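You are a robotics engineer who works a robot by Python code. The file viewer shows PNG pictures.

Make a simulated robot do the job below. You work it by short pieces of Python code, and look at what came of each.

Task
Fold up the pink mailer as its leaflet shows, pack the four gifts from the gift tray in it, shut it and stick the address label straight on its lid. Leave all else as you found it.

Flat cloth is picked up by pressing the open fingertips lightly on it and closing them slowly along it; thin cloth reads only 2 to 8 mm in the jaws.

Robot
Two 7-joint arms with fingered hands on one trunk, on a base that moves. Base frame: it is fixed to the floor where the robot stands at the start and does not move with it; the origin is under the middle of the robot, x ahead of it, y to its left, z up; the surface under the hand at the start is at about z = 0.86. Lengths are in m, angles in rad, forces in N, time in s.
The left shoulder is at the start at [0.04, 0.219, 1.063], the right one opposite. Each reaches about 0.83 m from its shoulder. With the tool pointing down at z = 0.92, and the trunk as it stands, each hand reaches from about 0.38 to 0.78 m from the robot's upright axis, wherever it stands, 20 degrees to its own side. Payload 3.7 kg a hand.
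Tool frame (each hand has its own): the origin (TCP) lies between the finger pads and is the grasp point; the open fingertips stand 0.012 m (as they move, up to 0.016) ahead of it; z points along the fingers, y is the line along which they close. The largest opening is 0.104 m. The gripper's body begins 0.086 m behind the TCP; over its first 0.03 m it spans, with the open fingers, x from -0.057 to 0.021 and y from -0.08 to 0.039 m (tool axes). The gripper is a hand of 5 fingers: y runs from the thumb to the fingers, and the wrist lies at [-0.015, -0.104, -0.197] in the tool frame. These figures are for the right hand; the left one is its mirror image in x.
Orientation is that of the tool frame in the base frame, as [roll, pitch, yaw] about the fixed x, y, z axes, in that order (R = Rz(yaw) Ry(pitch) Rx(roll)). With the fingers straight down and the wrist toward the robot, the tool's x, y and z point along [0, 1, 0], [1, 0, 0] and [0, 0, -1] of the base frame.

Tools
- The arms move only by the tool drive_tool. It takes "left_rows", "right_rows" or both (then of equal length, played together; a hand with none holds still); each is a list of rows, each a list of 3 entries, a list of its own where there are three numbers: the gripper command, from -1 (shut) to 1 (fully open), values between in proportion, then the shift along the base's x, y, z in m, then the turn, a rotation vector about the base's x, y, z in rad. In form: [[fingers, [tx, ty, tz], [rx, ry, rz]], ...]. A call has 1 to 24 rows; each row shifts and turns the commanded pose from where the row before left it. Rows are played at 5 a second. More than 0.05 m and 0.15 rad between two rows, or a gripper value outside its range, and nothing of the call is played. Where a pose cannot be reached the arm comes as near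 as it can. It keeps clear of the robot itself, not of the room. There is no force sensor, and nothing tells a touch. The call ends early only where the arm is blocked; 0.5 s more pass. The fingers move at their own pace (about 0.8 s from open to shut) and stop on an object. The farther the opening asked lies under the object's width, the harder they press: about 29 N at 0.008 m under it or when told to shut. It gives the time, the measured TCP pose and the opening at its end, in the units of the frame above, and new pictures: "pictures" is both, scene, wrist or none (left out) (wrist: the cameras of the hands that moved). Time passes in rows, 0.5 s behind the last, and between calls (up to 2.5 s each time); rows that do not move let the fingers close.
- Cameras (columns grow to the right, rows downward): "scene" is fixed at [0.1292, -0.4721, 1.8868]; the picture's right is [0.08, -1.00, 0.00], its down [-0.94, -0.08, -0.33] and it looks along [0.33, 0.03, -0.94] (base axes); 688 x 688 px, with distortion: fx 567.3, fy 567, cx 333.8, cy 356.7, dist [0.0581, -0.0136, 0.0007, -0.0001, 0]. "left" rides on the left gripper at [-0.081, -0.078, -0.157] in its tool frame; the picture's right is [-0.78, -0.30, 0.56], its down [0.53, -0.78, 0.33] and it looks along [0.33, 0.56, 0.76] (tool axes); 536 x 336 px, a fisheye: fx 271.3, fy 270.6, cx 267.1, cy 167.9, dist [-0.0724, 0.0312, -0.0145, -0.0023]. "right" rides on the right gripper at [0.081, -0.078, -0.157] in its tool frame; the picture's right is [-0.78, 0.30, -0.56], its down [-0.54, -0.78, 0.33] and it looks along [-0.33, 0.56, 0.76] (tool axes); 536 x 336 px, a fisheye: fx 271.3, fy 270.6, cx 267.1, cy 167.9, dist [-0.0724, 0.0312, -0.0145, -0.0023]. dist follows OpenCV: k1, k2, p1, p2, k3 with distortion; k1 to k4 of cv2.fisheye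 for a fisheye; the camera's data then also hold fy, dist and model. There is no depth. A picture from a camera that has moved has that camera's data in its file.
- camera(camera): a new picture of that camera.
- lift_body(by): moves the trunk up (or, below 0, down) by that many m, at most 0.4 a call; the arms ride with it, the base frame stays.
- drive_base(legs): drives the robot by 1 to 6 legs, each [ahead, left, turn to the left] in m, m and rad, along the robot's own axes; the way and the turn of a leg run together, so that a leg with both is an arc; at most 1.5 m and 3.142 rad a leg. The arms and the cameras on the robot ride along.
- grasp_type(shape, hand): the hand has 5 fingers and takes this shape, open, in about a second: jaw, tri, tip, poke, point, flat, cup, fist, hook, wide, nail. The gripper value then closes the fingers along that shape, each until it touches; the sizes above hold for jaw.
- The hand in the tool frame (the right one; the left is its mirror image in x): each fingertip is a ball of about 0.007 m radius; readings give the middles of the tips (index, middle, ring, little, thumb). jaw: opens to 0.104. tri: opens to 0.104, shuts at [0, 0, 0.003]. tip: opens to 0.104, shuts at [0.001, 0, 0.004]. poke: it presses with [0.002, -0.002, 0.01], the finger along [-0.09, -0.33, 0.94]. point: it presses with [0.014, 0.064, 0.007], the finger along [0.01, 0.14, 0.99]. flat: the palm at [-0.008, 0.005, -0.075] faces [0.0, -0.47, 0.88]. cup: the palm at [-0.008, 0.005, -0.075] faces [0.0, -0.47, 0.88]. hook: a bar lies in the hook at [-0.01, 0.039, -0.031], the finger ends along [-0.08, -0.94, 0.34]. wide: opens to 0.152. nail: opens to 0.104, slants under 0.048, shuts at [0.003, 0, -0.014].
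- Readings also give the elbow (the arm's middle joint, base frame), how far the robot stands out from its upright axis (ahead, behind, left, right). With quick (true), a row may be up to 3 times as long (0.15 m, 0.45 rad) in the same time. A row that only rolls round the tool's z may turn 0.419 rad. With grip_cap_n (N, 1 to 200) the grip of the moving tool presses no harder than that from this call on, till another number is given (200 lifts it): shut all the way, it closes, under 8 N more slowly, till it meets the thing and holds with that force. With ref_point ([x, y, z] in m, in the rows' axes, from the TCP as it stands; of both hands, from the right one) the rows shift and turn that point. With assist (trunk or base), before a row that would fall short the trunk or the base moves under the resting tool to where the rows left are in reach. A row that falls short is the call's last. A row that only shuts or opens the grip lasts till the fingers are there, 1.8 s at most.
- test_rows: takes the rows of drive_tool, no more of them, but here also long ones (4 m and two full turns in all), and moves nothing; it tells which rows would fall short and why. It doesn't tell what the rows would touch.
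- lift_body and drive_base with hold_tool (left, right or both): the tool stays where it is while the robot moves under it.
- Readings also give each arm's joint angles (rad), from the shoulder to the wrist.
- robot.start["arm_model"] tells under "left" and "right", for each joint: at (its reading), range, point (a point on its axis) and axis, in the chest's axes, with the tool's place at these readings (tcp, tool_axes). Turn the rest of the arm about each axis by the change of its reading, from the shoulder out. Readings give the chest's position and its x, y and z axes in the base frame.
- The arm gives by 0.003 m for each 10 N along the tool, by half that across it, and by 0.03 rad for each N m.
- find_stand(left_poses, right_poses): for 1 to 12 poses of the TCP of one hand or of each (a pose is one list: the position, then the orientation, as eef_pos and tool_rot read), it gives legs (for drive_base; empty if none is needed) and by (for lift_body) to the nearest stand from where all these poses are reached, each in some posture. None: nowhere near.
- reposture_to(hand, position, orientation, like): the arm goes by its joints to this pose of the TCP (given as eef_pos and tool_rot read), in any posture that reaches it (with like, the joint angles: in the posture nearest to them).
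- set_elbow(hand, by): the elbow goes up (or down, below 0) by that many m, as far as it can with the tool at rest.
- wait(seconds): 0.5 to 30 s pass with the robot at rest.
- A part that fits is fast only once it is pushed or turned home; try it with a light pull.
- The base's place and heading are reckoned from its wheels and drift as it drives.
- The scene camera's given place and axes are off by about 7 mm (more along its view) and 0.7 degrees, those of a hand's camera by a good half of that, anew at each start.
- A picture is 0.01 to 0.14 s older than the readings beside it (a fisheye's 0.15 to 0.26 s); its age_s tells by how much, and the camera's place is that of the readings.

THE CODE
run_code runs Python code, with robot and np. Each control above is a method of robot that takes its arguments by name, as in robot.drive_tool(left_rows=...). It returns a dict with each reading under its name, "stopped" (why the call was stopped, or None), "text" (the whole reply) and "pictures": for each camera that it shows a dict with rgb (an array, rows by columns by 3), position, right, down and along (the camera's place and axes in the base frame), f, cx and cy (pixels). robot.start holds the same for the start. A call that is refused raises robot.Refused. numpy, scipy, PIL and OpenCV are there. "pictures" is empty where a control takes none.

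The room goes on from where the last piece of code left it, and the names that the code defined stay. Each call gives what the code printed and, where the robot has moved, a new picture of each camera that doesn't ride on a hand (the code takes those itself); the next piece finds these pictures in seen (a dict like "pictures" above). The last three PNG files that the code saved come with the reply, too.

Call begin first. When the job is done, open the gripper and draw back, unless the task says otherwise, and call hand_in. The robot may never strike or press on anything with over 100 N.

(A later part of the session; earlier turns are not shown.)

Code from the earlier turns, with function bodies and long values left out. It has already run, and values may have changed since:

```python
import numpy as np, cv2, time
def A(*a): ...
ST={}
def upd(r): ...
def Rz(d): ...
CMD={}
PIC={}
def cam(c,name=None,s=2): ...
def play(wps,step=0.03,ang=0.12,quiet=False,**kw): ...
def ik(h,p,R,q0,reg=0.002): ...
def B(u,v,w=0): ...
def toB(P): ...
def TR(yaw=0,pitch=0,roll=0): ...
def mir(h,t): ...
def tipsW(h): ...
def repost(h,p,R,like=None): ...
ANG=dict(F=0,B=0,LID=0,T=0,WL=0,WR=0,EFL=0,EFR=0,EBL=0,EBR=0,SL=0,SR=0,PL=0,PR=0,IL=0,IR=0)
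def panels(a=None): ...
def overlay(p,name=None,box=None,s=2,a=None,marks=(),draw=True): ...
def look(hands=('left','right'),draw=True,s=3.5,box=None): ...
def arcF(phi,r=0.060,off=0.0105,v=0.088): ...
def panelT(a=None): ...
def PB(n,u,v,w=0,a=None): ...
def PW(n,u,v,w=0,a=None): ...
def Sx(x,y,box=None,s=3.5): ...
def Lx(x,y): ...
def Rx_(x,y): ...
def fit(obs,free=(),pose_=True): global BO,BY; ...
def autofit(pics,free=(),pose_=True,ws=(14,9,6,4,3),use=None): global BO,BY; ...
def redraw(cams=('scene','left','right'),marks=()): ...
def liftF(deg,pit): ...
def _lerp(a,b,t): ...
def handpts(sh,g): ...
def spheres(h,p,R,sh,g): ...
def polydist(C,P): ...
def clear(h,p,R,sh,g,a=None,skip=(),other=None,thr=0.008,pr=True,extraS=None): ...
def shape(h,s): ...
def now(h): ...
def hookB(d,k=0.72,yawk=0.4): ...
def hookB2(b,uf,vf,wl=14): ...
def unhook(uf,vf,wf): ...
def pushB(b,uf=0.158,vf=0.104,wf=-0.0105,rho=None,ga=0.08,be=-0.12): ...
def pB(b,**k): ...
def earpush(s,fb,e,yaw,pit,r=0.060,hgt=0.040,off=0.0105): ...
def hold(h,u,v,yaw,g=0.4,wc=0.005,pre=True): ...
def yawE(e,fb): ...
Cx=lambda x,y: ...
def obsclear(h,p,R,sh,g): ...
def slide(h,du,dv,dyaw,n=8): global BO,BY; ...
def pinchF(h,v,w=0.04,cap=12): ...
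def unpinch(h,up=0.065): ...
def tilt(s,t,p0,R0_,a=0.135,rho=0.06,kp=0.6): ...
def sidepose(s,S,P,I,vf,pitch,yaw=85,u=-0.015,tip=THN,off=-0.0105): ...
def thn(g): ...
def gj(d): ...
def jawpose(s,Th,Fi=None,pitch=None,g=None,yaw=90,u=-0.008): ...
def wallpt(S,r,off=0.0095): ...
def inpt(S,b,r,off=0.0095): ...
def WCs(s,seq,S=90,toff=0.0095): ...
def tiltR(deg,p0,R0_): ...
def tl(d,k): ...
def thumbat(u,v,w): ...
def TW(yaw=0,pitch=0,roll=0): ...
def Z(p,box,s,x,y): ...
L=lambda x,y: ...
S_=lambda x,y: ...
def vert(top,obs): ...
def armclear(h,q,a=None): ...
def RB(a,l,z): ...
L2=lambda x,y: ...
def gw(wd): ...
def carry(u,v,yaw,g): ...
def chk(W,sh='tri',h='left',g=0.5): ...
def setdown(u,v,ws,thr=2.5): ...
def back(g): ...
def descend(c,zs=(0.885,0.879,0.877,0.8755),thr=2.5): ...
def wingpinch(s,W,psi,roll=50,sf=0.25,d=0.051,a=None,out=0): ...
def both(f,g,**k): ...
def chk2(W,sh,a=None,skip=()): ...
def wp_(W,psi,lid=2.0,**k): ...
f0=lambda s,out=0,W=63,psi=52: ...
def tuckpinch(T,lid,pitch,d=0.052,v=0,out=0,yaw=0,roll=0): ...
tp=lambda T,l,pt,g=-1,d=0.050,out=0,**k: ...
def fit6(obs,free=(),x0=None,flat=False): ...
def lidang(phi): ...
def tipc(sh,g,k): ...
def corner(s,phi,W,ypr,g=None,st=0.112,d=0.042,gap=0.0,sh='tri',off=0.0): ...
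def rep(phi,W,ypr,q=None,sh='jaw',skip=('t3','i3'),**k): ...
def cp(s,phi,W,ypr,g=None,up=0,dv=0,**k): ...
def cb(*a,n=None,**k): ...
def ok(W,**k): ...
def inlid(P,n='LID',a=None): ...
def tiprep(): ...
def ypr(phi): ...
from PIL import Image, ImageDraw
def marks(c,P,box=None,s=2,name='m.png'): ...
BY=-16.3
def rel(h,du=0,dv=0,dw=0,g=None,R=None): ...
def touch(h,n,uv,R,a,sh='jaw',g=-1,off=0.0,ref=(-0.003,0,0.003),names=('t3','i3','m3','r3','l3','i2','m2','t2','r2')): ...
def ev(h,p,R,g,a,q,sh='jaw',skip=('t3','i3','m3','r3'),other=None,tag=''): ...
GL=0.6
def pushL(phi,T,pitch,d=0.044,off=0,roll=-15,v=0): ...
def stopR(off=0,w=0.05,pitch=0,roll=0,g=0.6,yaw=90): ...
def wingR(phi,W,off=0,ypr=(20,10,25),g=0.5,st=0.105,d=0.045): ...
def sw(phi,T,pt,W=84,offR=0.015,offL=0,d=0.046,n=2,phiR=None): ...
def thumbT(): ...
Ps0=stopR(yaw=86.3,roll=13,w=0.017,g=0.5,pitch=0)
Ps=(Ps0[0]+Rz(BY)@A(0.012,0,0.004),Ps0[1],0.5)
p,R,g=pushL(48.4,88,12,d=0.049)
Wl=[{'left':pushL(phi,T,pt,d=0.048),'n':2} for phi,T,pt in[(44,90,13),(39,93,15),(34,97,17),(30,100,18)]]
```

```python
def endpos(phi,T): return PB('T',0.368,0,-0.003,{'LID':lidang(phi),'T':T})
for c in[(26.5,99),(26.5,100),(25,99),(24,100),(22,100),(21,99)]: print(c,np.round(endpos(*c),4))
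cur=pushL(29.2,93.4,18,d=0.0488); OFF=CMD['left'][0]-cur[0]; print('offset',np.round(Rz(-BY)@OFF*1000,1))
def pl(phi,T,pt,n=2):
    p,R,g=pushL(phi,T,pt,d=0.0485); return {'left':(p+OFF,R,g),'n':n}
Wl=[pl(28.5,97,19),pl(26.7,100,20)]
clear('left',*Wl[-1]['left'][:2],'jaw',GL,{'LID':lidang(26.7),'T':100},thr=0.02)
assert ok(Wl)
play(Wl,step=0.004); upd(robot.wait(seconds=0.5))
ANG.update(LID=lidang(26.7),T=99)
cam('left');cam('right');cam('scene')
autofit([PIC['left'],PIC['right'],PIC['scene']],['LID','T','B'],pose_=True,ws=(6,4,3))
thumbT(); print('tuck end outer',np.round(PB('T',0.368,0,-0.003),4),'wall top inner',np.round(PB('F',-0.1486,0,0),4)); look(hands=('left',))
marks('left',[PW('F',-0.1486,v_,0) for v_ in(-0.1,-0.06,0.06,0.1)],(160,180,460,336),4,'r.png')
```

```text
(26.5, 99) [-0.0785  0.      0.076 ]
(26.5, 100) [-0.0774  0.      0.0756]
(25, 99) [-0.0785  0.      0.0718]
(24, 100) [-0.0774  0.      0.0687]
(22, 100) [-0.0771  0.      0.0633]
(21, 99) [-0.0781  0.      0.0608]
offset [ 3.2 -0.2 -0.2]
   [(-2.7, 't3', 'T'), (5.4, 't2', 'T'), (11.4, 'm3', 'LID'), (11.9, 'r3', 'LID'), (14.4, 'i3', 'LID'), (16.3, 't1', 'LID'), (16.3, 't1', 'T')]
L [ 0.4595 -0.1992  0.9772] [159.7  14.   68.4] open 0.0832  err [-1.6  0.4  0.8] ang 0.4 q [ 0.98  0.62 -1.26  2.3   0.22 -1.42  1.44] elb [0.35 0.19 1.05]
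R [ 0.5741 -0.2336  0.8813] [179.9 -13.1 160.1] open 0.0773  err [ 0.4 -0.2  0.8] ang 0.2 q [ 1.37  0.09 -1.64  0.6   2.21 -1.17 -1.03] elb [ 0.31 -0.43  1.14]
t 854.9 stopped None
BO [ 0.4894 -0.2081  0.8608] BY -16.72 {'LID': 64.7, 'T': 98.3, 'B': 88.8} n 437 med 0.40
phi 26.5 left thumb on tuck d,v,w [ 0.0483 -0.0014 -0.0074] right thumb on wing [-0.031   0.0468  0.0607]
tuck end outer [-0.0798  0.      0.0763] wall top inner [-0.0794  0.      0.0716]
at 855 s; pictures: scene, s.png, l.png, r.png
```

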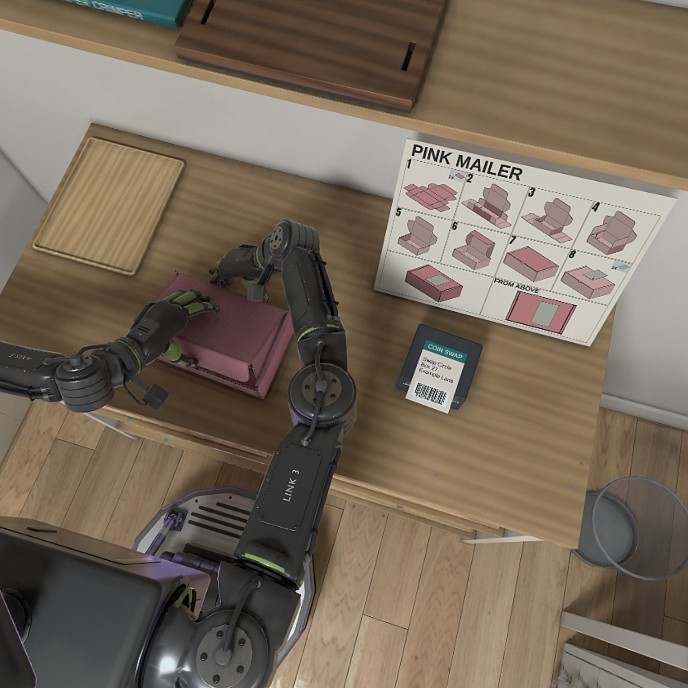

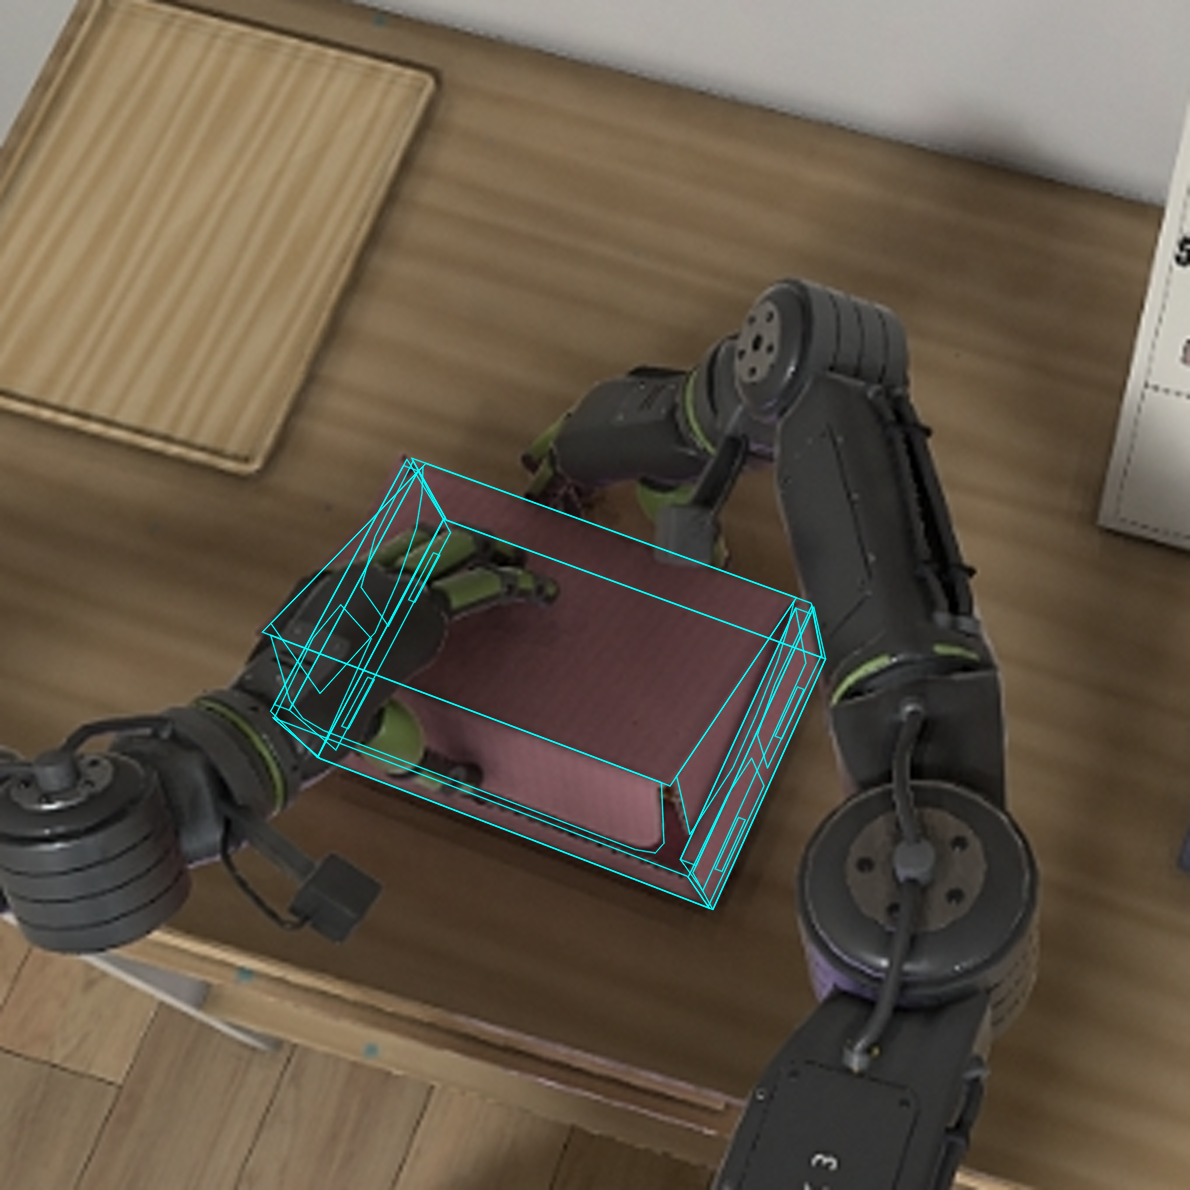

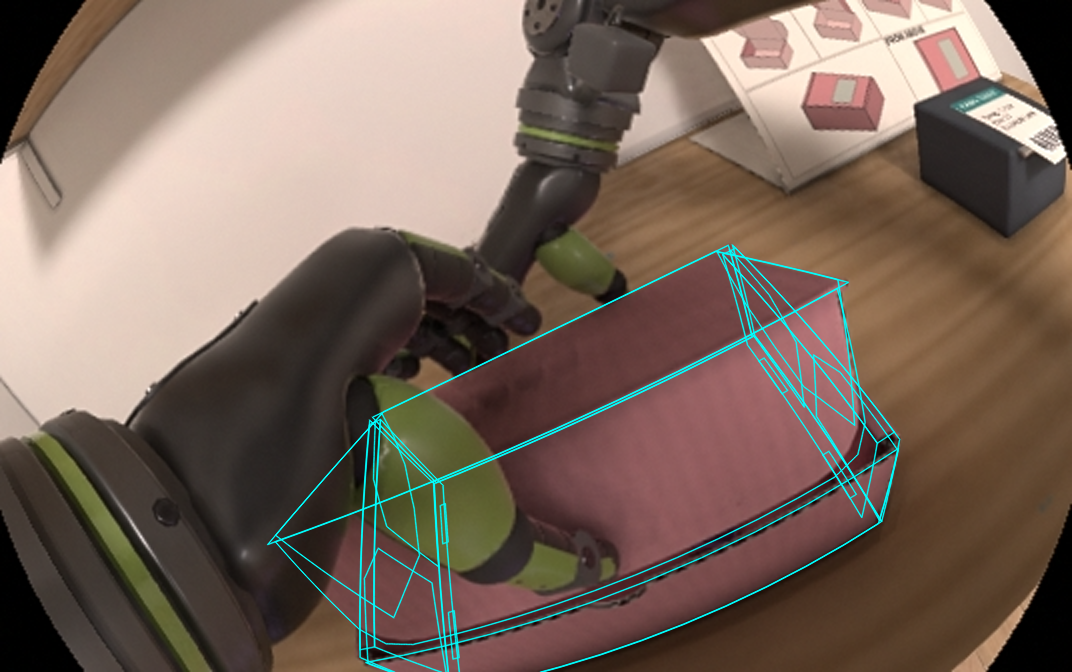

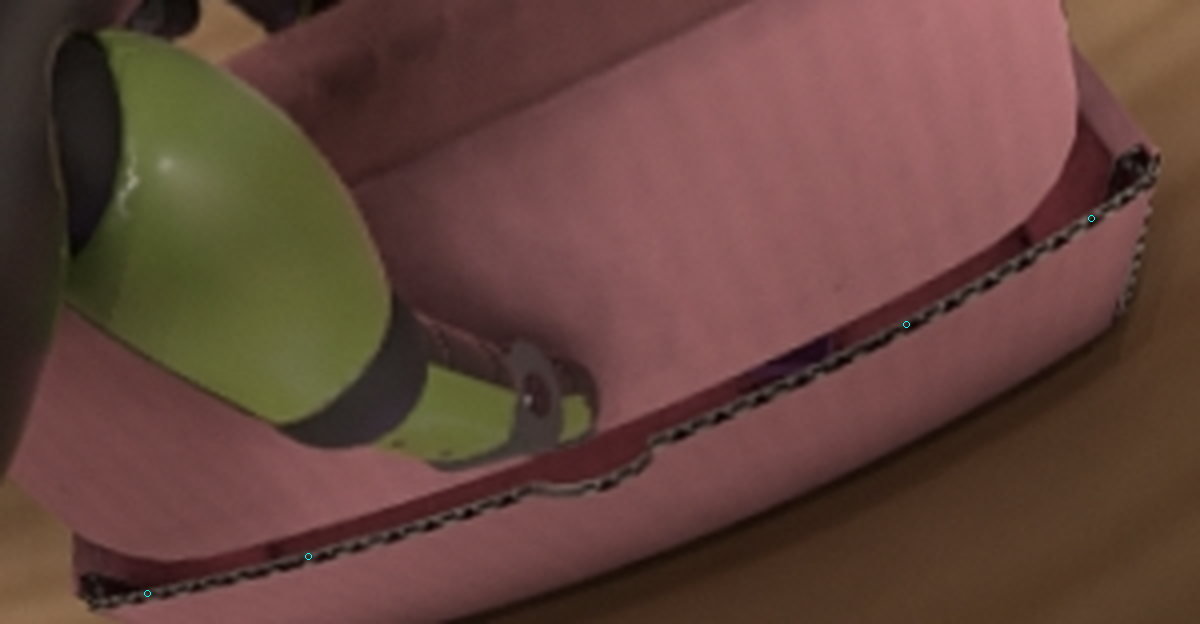

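```python
Wl=[pl(26.3,101.5,20),pl(24,101.5,21),pl(21.5,101,22)]
clear('left',*Wl[-1]['left'][:2],'jaw',GL,{'LID':lidang(21.5),'T':100},thr=0.02)
assert ok(Wl)
play(Wl,step=0.004); upd(robot.wait(seconds=0.5))
ANG.update(LID=lidang(21.5),T=99)
cam('left');cam('right');cam('scene')
autofit([PIC['left'],PIC['right'],PIC['scene']],['LID','T','B'],pose_=True,ws=(6,4,3))
thumbT(); print('tuck end outer',np.round(PB('T',0.368,0,-0.003),4)); look(hands=('left',),draw=False)
marks('left',[PW('F',-0.1486,v_,0) for v_ in(-0.1,0.1)],(160,180,460,336),4,'r.png')
```

```text
[(-3.6, 't3', 'T'), (1.8, 't3', 'F'), (3.6, 't2', 'T'), (7.1, 'm3', 'LID'), (7.5, 'r3', 'LID'), (10.3, 'i3', 'LID'), (12.8, 't1', 'LID')]
L [ 0.4582 -0.1986  0.9646] [157.5  14.   67.4] open 0.0844  err [-2.   0.3  1.2] ang 0.3 q [ 0.93  0.63 -1.29  2.3   0.13 -1.38  1.46] elb [0.34 0.2  1.04]
R [ 0.5741 -0.2335  0.8815] [179.9 -13.1 160.1] open 0.0788  err [ 0.4 -0.1  1. ] ang 0.2 q [ 1.37  0.09 -1.64  0.61  2.21 -1.17 -1.03] elb [ 0.31 -0.43  1.14]
t 857.1 stopped None
BO [ 0.4888 -0.2083  0.8608] BY -16.79 {'LID': 70.6, 'T': 97.7, 'B': 88.6} n 426 med 0.36
phi 20.8 left thumb on tuck d,v,w [ 0.047  -0.0008 -0.0053] right thumb on wing [-0.0264  0.0499  0.0625]
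tuck end outer [-0.0798  0.      0.0607]
at 858 s; pictures: scene, s.png, l.png, r.png
```

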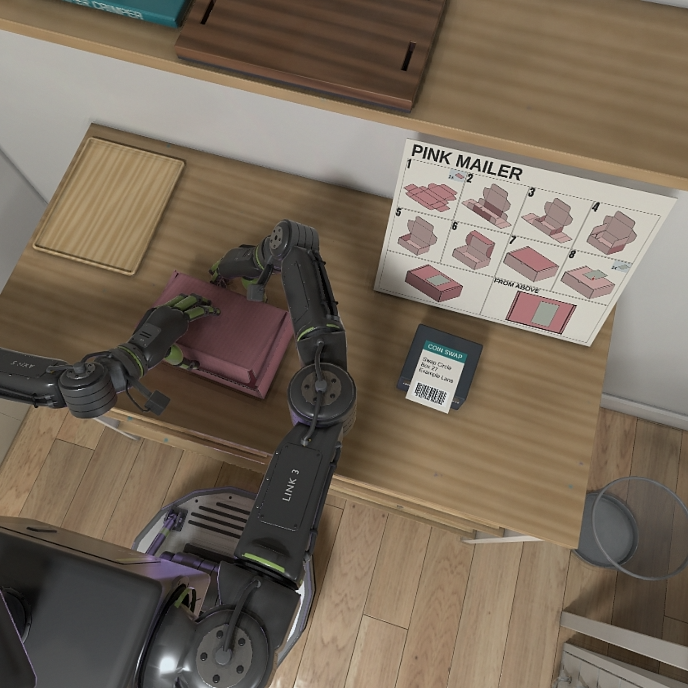

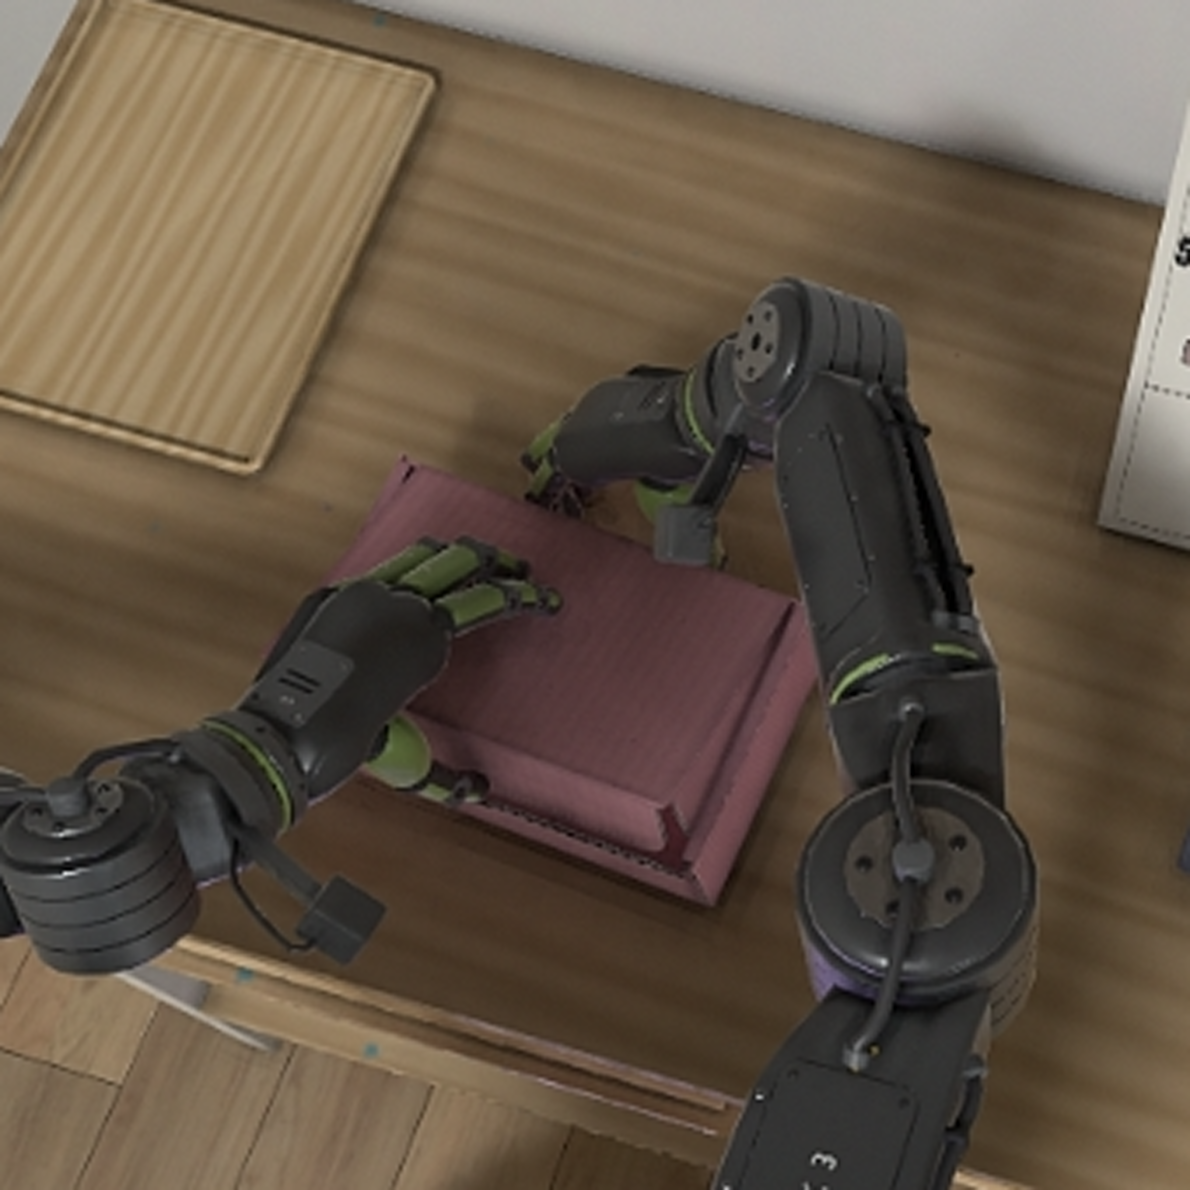

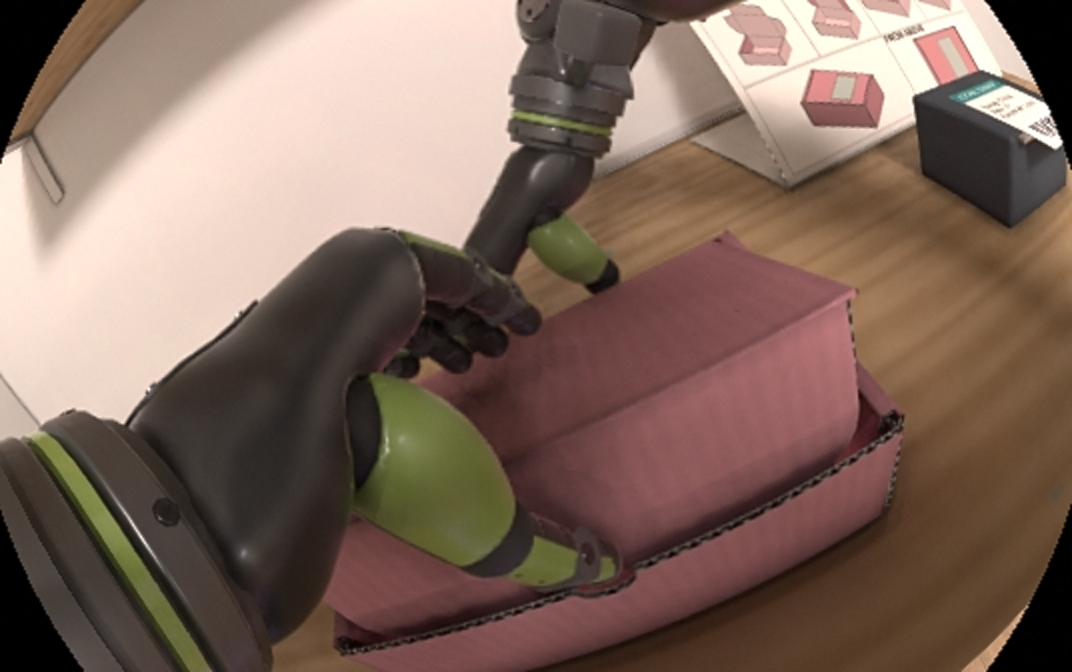

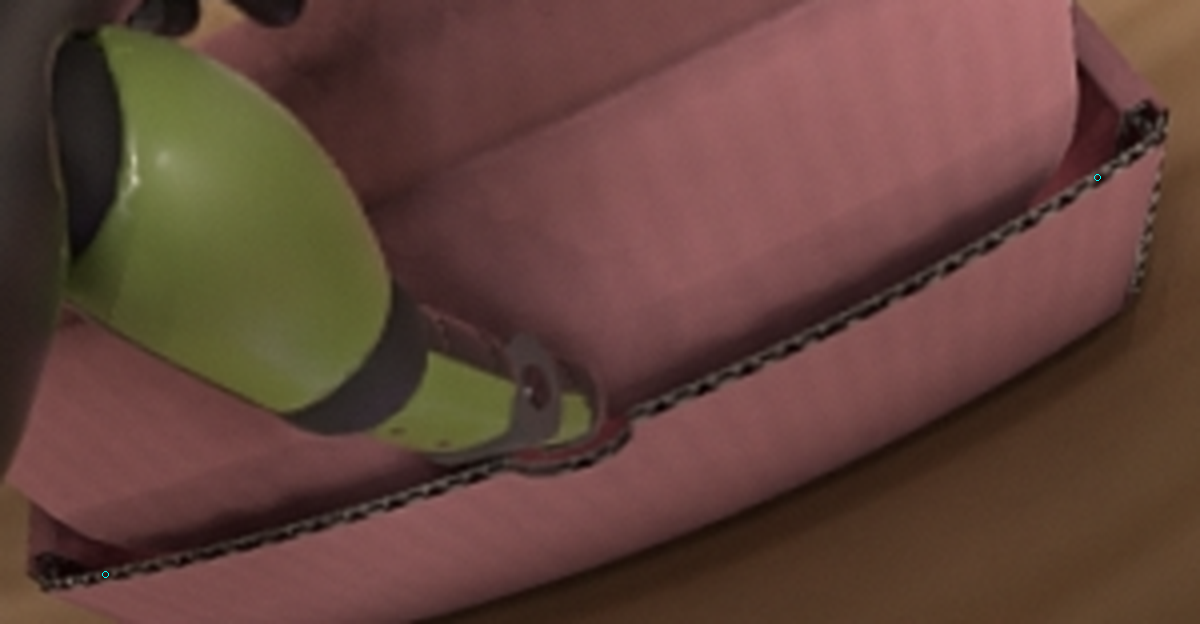

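```python
print(np.round(inlid(tipsW('left'))-A(.15,0,0),4))
def pressL(phi,pitch,s,v=0.005,off=0,roll=-12,g=GL):
    p,R,nm=touch('left','LID',(0.15+s,v),TR(0,pitch,roll),{'LID':lidang(phi)},g=g,off=off,ref=tuple(tipc('jaw',g,'m')),names=('i3','m3','r3','l3')); return p,R,g
s0=inlid(tipsW('left'))[1,0]-.15; v0=inlid(tipsW('left'))[1,1]
Wl=[{'left':pressL(20.8,16,s0+0.003,v=v0,roll=-14),'n':3},{'left':pressL(20.5,12,s0+0.011,v=v0,roll=-13),'n':3}]+[{'left':pressL(ph,pt,s0+0.013,v=v0),'n':2} for ph,pt in[(17,8),(13,5),(8,2)]]
for w,ph in zip(Wl,(20.8,20.5,17,13,8)):
    p,R,g=w['left']; print(np.round(toB(p+R@mir('left',tipc('jaw',g,'t'))),4),end=''); clear('left',p,R,'jaw',g,{'LID':lidang(ph),'T':97},thr=0.01,other=now('right'))
print('now',np.round(toB(tipsW('left')[4]),4), ok(Wl))
```

```text
[[ 0.0775 -0.0064 -0.0206]
 [ 0.0733  0.0101 -0.018 ]
 [ 0.0741  0.0282 -0.0164]
 [ 0.0794  0.0451 -0.0253]
 [ 0.149  -0.0008  0.0473]]
[-0.0849 -0.0002  0.0859]   [(0.5, 'm3', 'LID'), (1.0, 'r3', 'LID'), (3.9, 'i3', 'LID'), (4.1, 't3', 'T'), (6.3, 't3', 'F'), (10.0, 'l3', 'LID')]
[-0.0939 -0.0003  0.0949]   [(0.5, 'm3', 'LID'), (1.2, 'r3', 'LID'), (3.9, 'i3', 'LID')]
[-0.0989 -0.0004  0.0974]   [(0.5, 'm3', 'LID'), (1.3, 'r3', 'LID'), (4.0, 'i3', 'LID')]
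[-0.1015 -0.0004  0.0969]   [(0.5, 'm3', 'LID'), (1.2, 'r3', 'LID'), (4.2, 'i3', 'LID')]
[-0.1038 -0.0004  0.0948]   [(0.5, 'm3', 'LID'), (1.1, 'r3', 'LID'), (4.5, 'i3', 'LID')]
now [-0.0773 -0.0008  0.0817] True
at 858 s; pictures: scene
```

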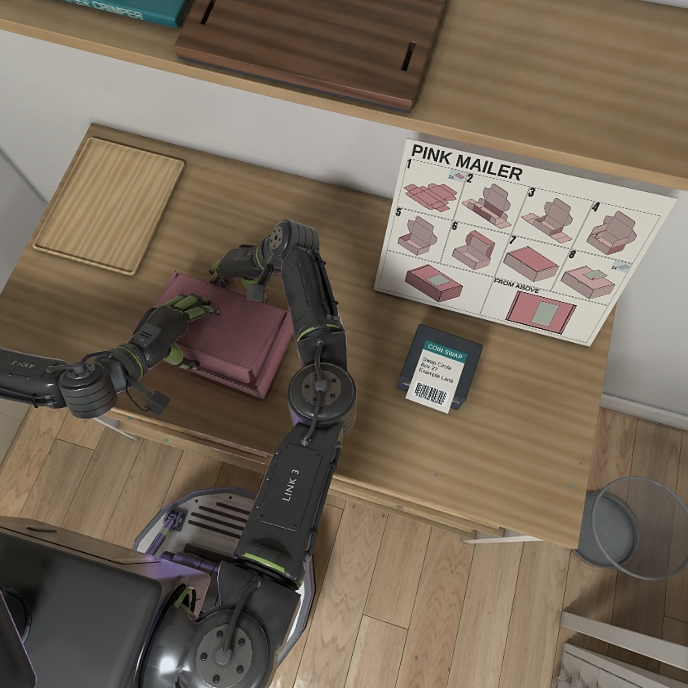

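```python
W1=[pl(21.5,101,17.2,n=2)]+[{'left':pressL(20.3,15,s0+0.004,v=v0,roll=-14),'n':3},{'left':pressL(19.5,12,s0+0.011,v=v0,roll=-13),'n':3}]+Wl[2:]
assert ok(W1)
play(W1,step=0.005); upd(robot.wait(seconds=0.5))
ANG.update(LID=lidang(10),T=94)
cam('left');cam('right');cam('scene')
autofit([PIC['left'],PIC['right'],PIC['scene']],['LID','B'],pose_=True,ws=(6,4,3),use=('LID','F','B','SL','SR','PL','PR'))
thumbT(); print(np.round(inlid(tipsW('left'))-A(.15,0,0),4)); look(draw=False)
```

```text
L [ 0.4364 -0.1923  0.961 ] [177.6  12.1  72.4] open 0.0846  err [-0.7  0.3  1.3] ang 0.5 q [ 1.04  0.55 -1.2   2.22  0.59 -1.57  1.39] elb [0.37 0.17 1.06]
R [ 0.5739 -0.2333  0.8813] [179.9 -13.1 160.1] open 0.077  err [0.2 0.1 0.8] ang 0.2 q [ 1.37  0.09 -1.64  0.61  2.21 -1.17 -1.03] elb [ 0.31 -0.43  1.13]
t 860.8 stopped None
BO [ 0.4848 -0.2076  0.8608] BY -16.33 {'LID': 82.2, 'B': 87.9} n 386 med 0.44
phi 9.9 left thumb on tuck d,v,w [ 0.0079  0.0011 -0.031 ] right thumb on wing [-0.0189  0.0535  0.0606]
[[ 0.0857 -0.0061 -0.0123]
 [ 0.0852  0.0104 -0.0088]
 [ 0.0837  0.0278 -0.0098]
 [ 0.0849  0.045  -0.0203]
 [ 0.1804  0.0011  0.01  ]]
at 861 s; pictures: scene, s.png, l.png, r.png
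```

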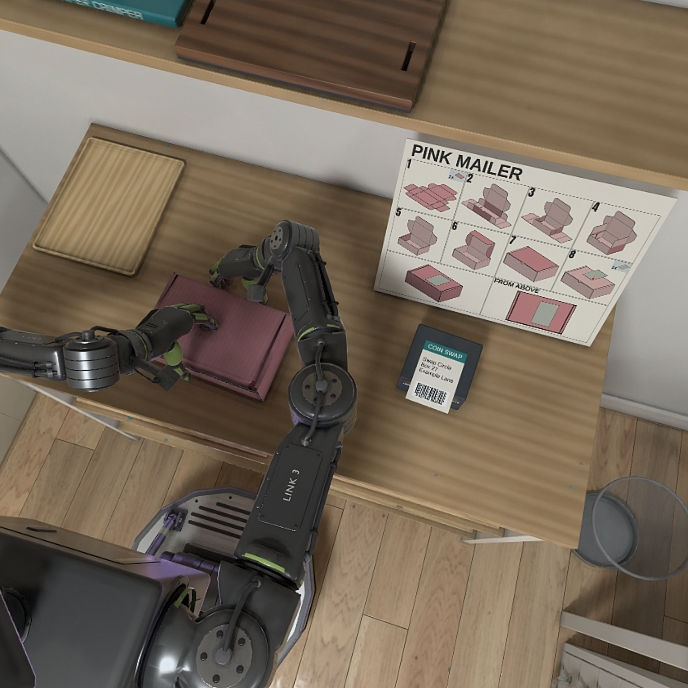

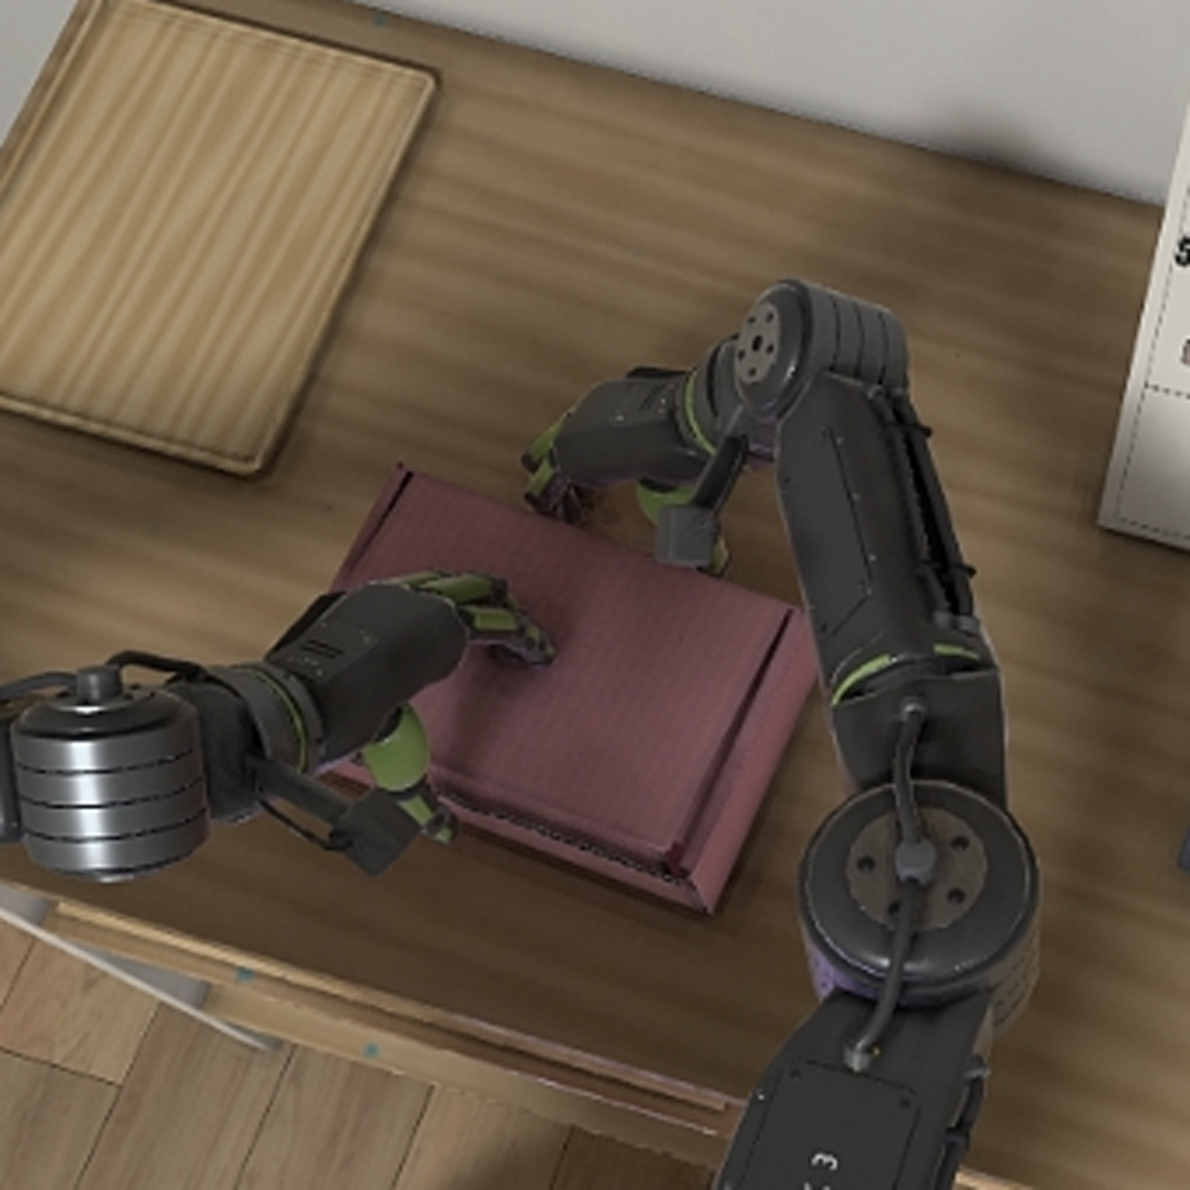

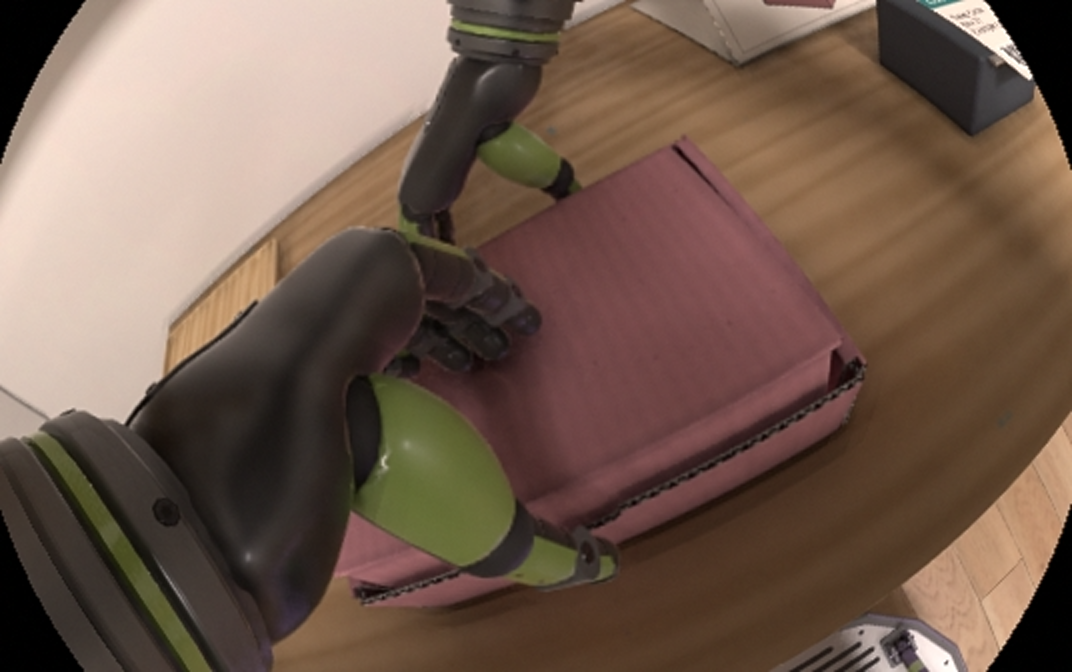

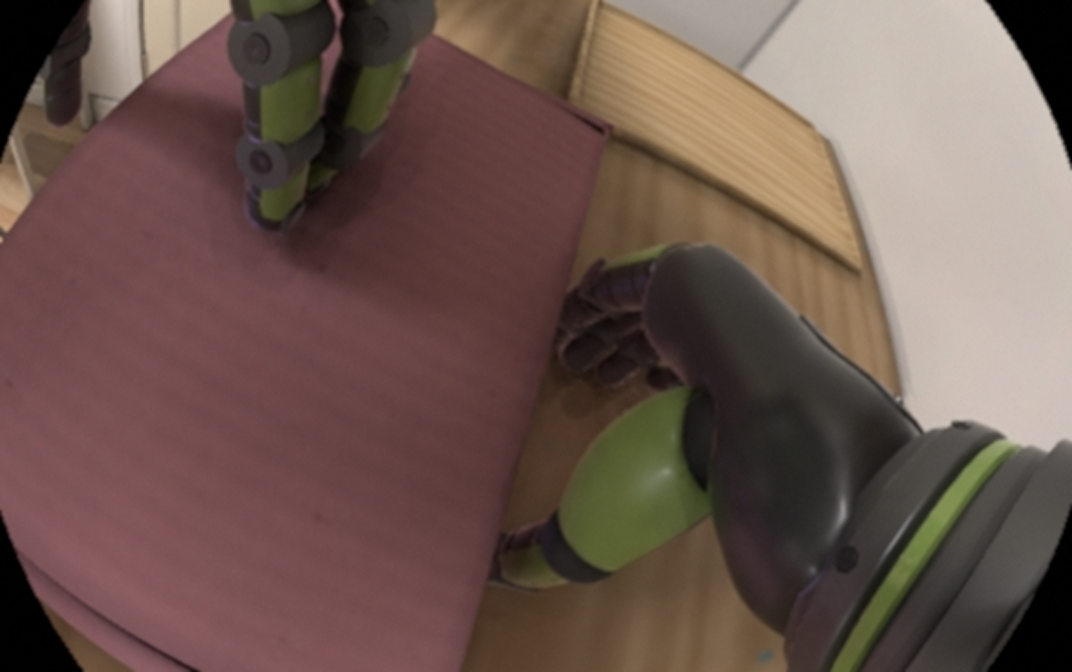

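```python
Wl=[{'right':(Ps[0],Ps[1],0.5),'step':0.008},{'right':(Ps[0]+Rz(BY)@A(0.01,-0.04,0.06),Ps[1],0.5)},{'right':(B(0.115,-0.14,0.115),TR(70,8,12),0.5)},{'right':(B(0.03,-0.185,0.085),TR(48,15,32),0.5)}]
chk2(Wl[1:],'jaw'); assert ok(Wl)
play(Wl,step=0.02)
Wl=[{'left':pressL(ph,pt,s0+0.012,v=v0),'n':2} for ph,pt in[(5,1),(2,0),(0,0)]]
play(Wl,step=0.004); upd(robot.wait(seconds=0.5))
ANG.update(LID=lidang(2),T=88)
cam('left');cam('right');cam('scene')
autofit([PIC['left'],PIC['right'],PIC['scene']],['LID','B'],pose_=True,ws=(6,4,3),use=('LID','F','B','SL','SR','PL','PR'))
thumbT(); print(np.round(toB(tipsW('left')),4)); look(draw=False)
```

```text
right hand (7.0, 'i3', 'B') arm 109 err 0.0 elbow z 1.14 printer 69
L [ 0.4347 -0.1935  0.9591] [177.7  12.   72.4] open 0.0848  err [-2.4 -0.9 -0.6] ang 0.4 q [ 1.03  0.56 -1.2   2.21  0.59 -1.56  1.39] elb [0.37 0.17 1.06]
R [ 0.4626 -0.394   0.9462] [162.5 -30.7 130.8] open 0.077  err [ 1.  -0.4  0.4] ang 0.1 q [ 1.2   1.03 -1.45  1.56  2.38 -0.74 -0.64] elb [ 0.12 -0.65  1.14]
t 866.2 stopped None
L [ 0.432  -0.1932  0.951 ] [179.6  11.9  73.4] open 0.0855  err [-0.8 -0.9  1.5] ang 0.4 q [ 1.02  0.55 -1.21  2.2   0.6  -1.56  1.4 ] elb [0.36 0.17 1.06]
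R [ 0.4625 -0.3941  0.9462] [162.5 -30.7 130.8] open 0.077  err [ 0.9 -0.5  0.4] ang 0.1 q [ 1.2   1.03 -1.45  1.56  2.38 -0.74 -0.64] elb [ 0.12 -0.65  1.14]
t 867.8 stopped None
BO [ 0.4854 -0.2079  0.8608] BY -16.34 {'LID': 87.8, 'B': 89.4} n 615 med 0.44
phi 2.8 left thumb on tuck d,v,w [-0.0026 -0.0013 -0.0328] right thumb on wing [ 0.0785  0.0066 -0.1098]
[[-0.0072 -0.0076  0.0879]
 [-0.007   0.0095  0.0834]
 [-0.0061  0.0263  0.0849]
 [-0.0053  0.0436  0.0954]
 [-0.1045 -0.0013  0.0857]]
at 868 s; pictures: scene, s.png, l.png, r.png
```

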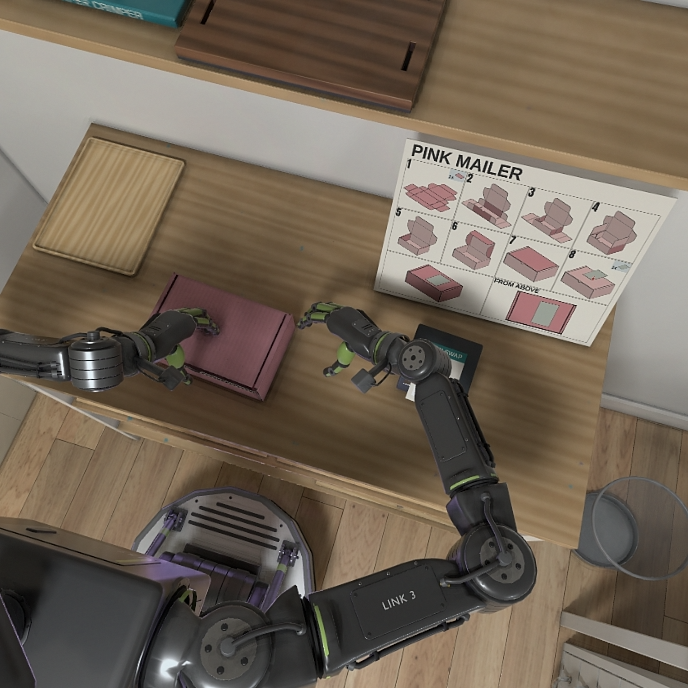

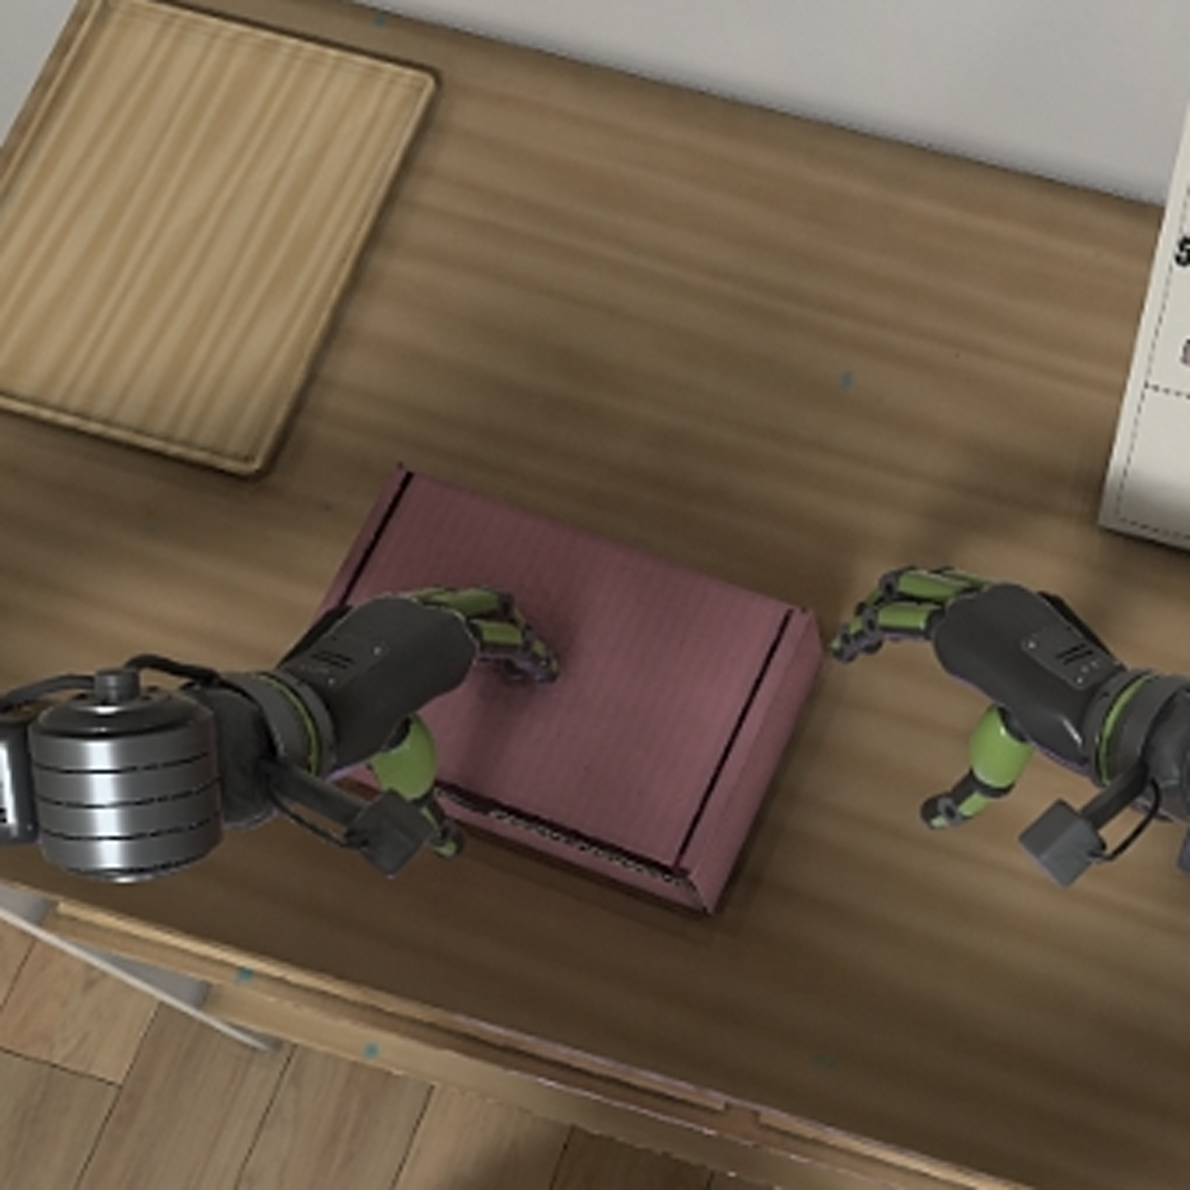

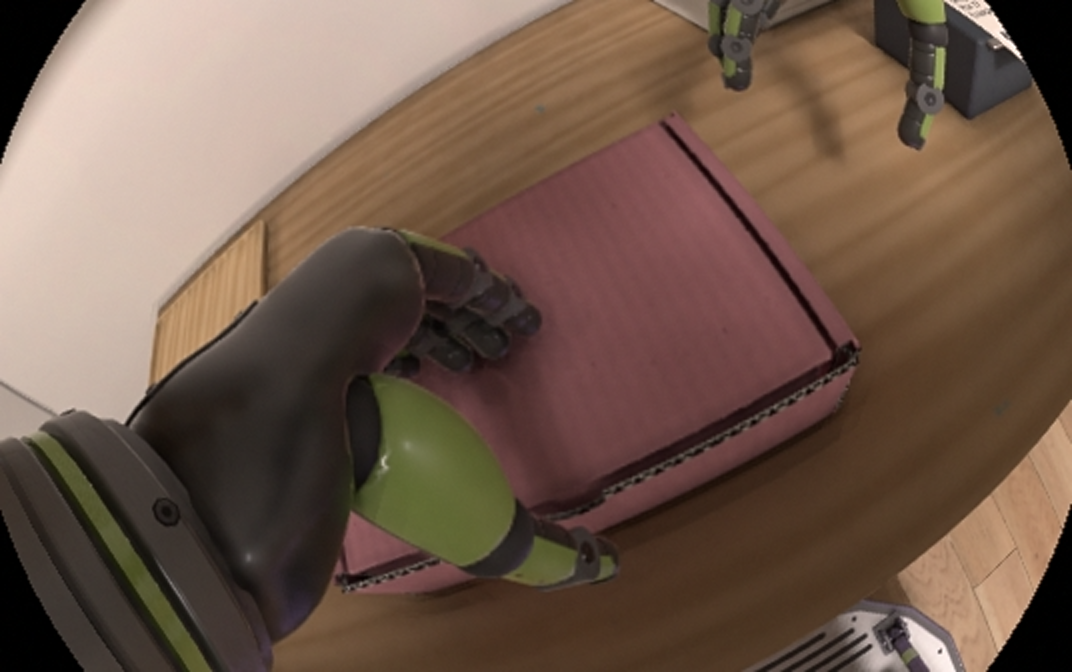

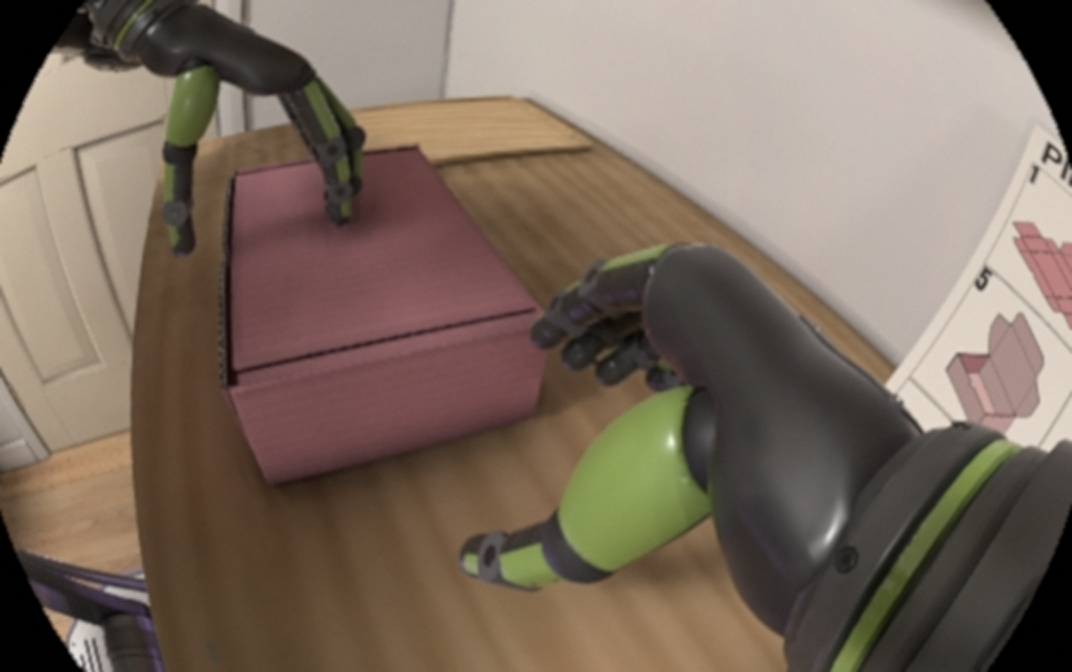

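```python
def crop(c,box,s): 
    im=Image.fromarray(PIC[c]['rgb']).crop(box); return im.resize((int(im.size[0]*s),int(im.size[1]*s)),Image.LANCZOS)
def stack(ims,name):
    W_=max(i.size[0] for i in ims); o=Image.new('RGB',(W_,sum(i.size[1] for i in ims))); y=0
    for i in ims: o.paste(i,(0,y)); y+=i.size[1]
    o.save(name)
bx=(100,140,280,210); ims=[crop('right',bx,6)]
play([{'left':pressL(-1.3,0,s0+0.012,v=v0),'n':2}],step=0.004); upd(robot.wait(seconds=1.0))
print(np.round(toB(tipsW('left')),4)); cam('right'); ims.append(crop('right',bx,6))
play([{'left':pressL(0,0,s0+0.012,v=v0,off=0.008),'step':0.003},{'left':pressL(0,0,s0+0.012,v=v0,off=0.04)}],step=0.012); upd(robot.wait(seconds=2.0))
look(draw=False); ims.append(crop('right',bx,6)); stack(ims,'s.png')
```

```text
L [ 0.43   -0.1932  0.9492] [179.7  12.   73.5] open 0.0852  err [-1.5 -1.3  1.6] ang 0.3 q [ 1.01  0.55 -1.21  2.2   0.59 -1.56  1.4 ] elb [0.36 0.17 1.06]
R [ 0.4625 -0.394   0.9463] [162.5 -30.7 130.8] open 0.077  err [ 0.9 -0.4  0.5] ang 0.1 q [ 1.2   1.03 -1.45  1.56  2.38 -0.74 -0.64] elb [ 0.12 -0.65  1.14]
t 869.2 stopped None
[[-0.0092 -0.0087  0.0865]
 [-0.0091  0.0084  0.082 ]
 [-0.0081  0.0252  0.0835]
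 [-0.0074  0.0424  0.094 ]
 [-0.1066 -0.0024  0.0843]]
L [ 0.4308 -0.191   0.99  ] [180.   12.1  73.6] open 0.085  err [-0.9  1.   0.5] ang 0.2 q [ 1.09  0.53 -1.13  2.23  0.7  -1.65  1.39] elb [0.38 0.17 1.08]
R [ 0.4625 -0.3941  0.9462] [162.5 -30.7 130.8] open 0.077  err [ 0.9 -0.5  0.4] ang 0.1 q [ 1.2   1.03 -1.45  1.57  2.38 -0.74 -0.64] elb [ 0.12 -0.65  1.14]
t 872.6 stopped None
at 875 s; pictures: scene, l.png, r.png, s.png
```

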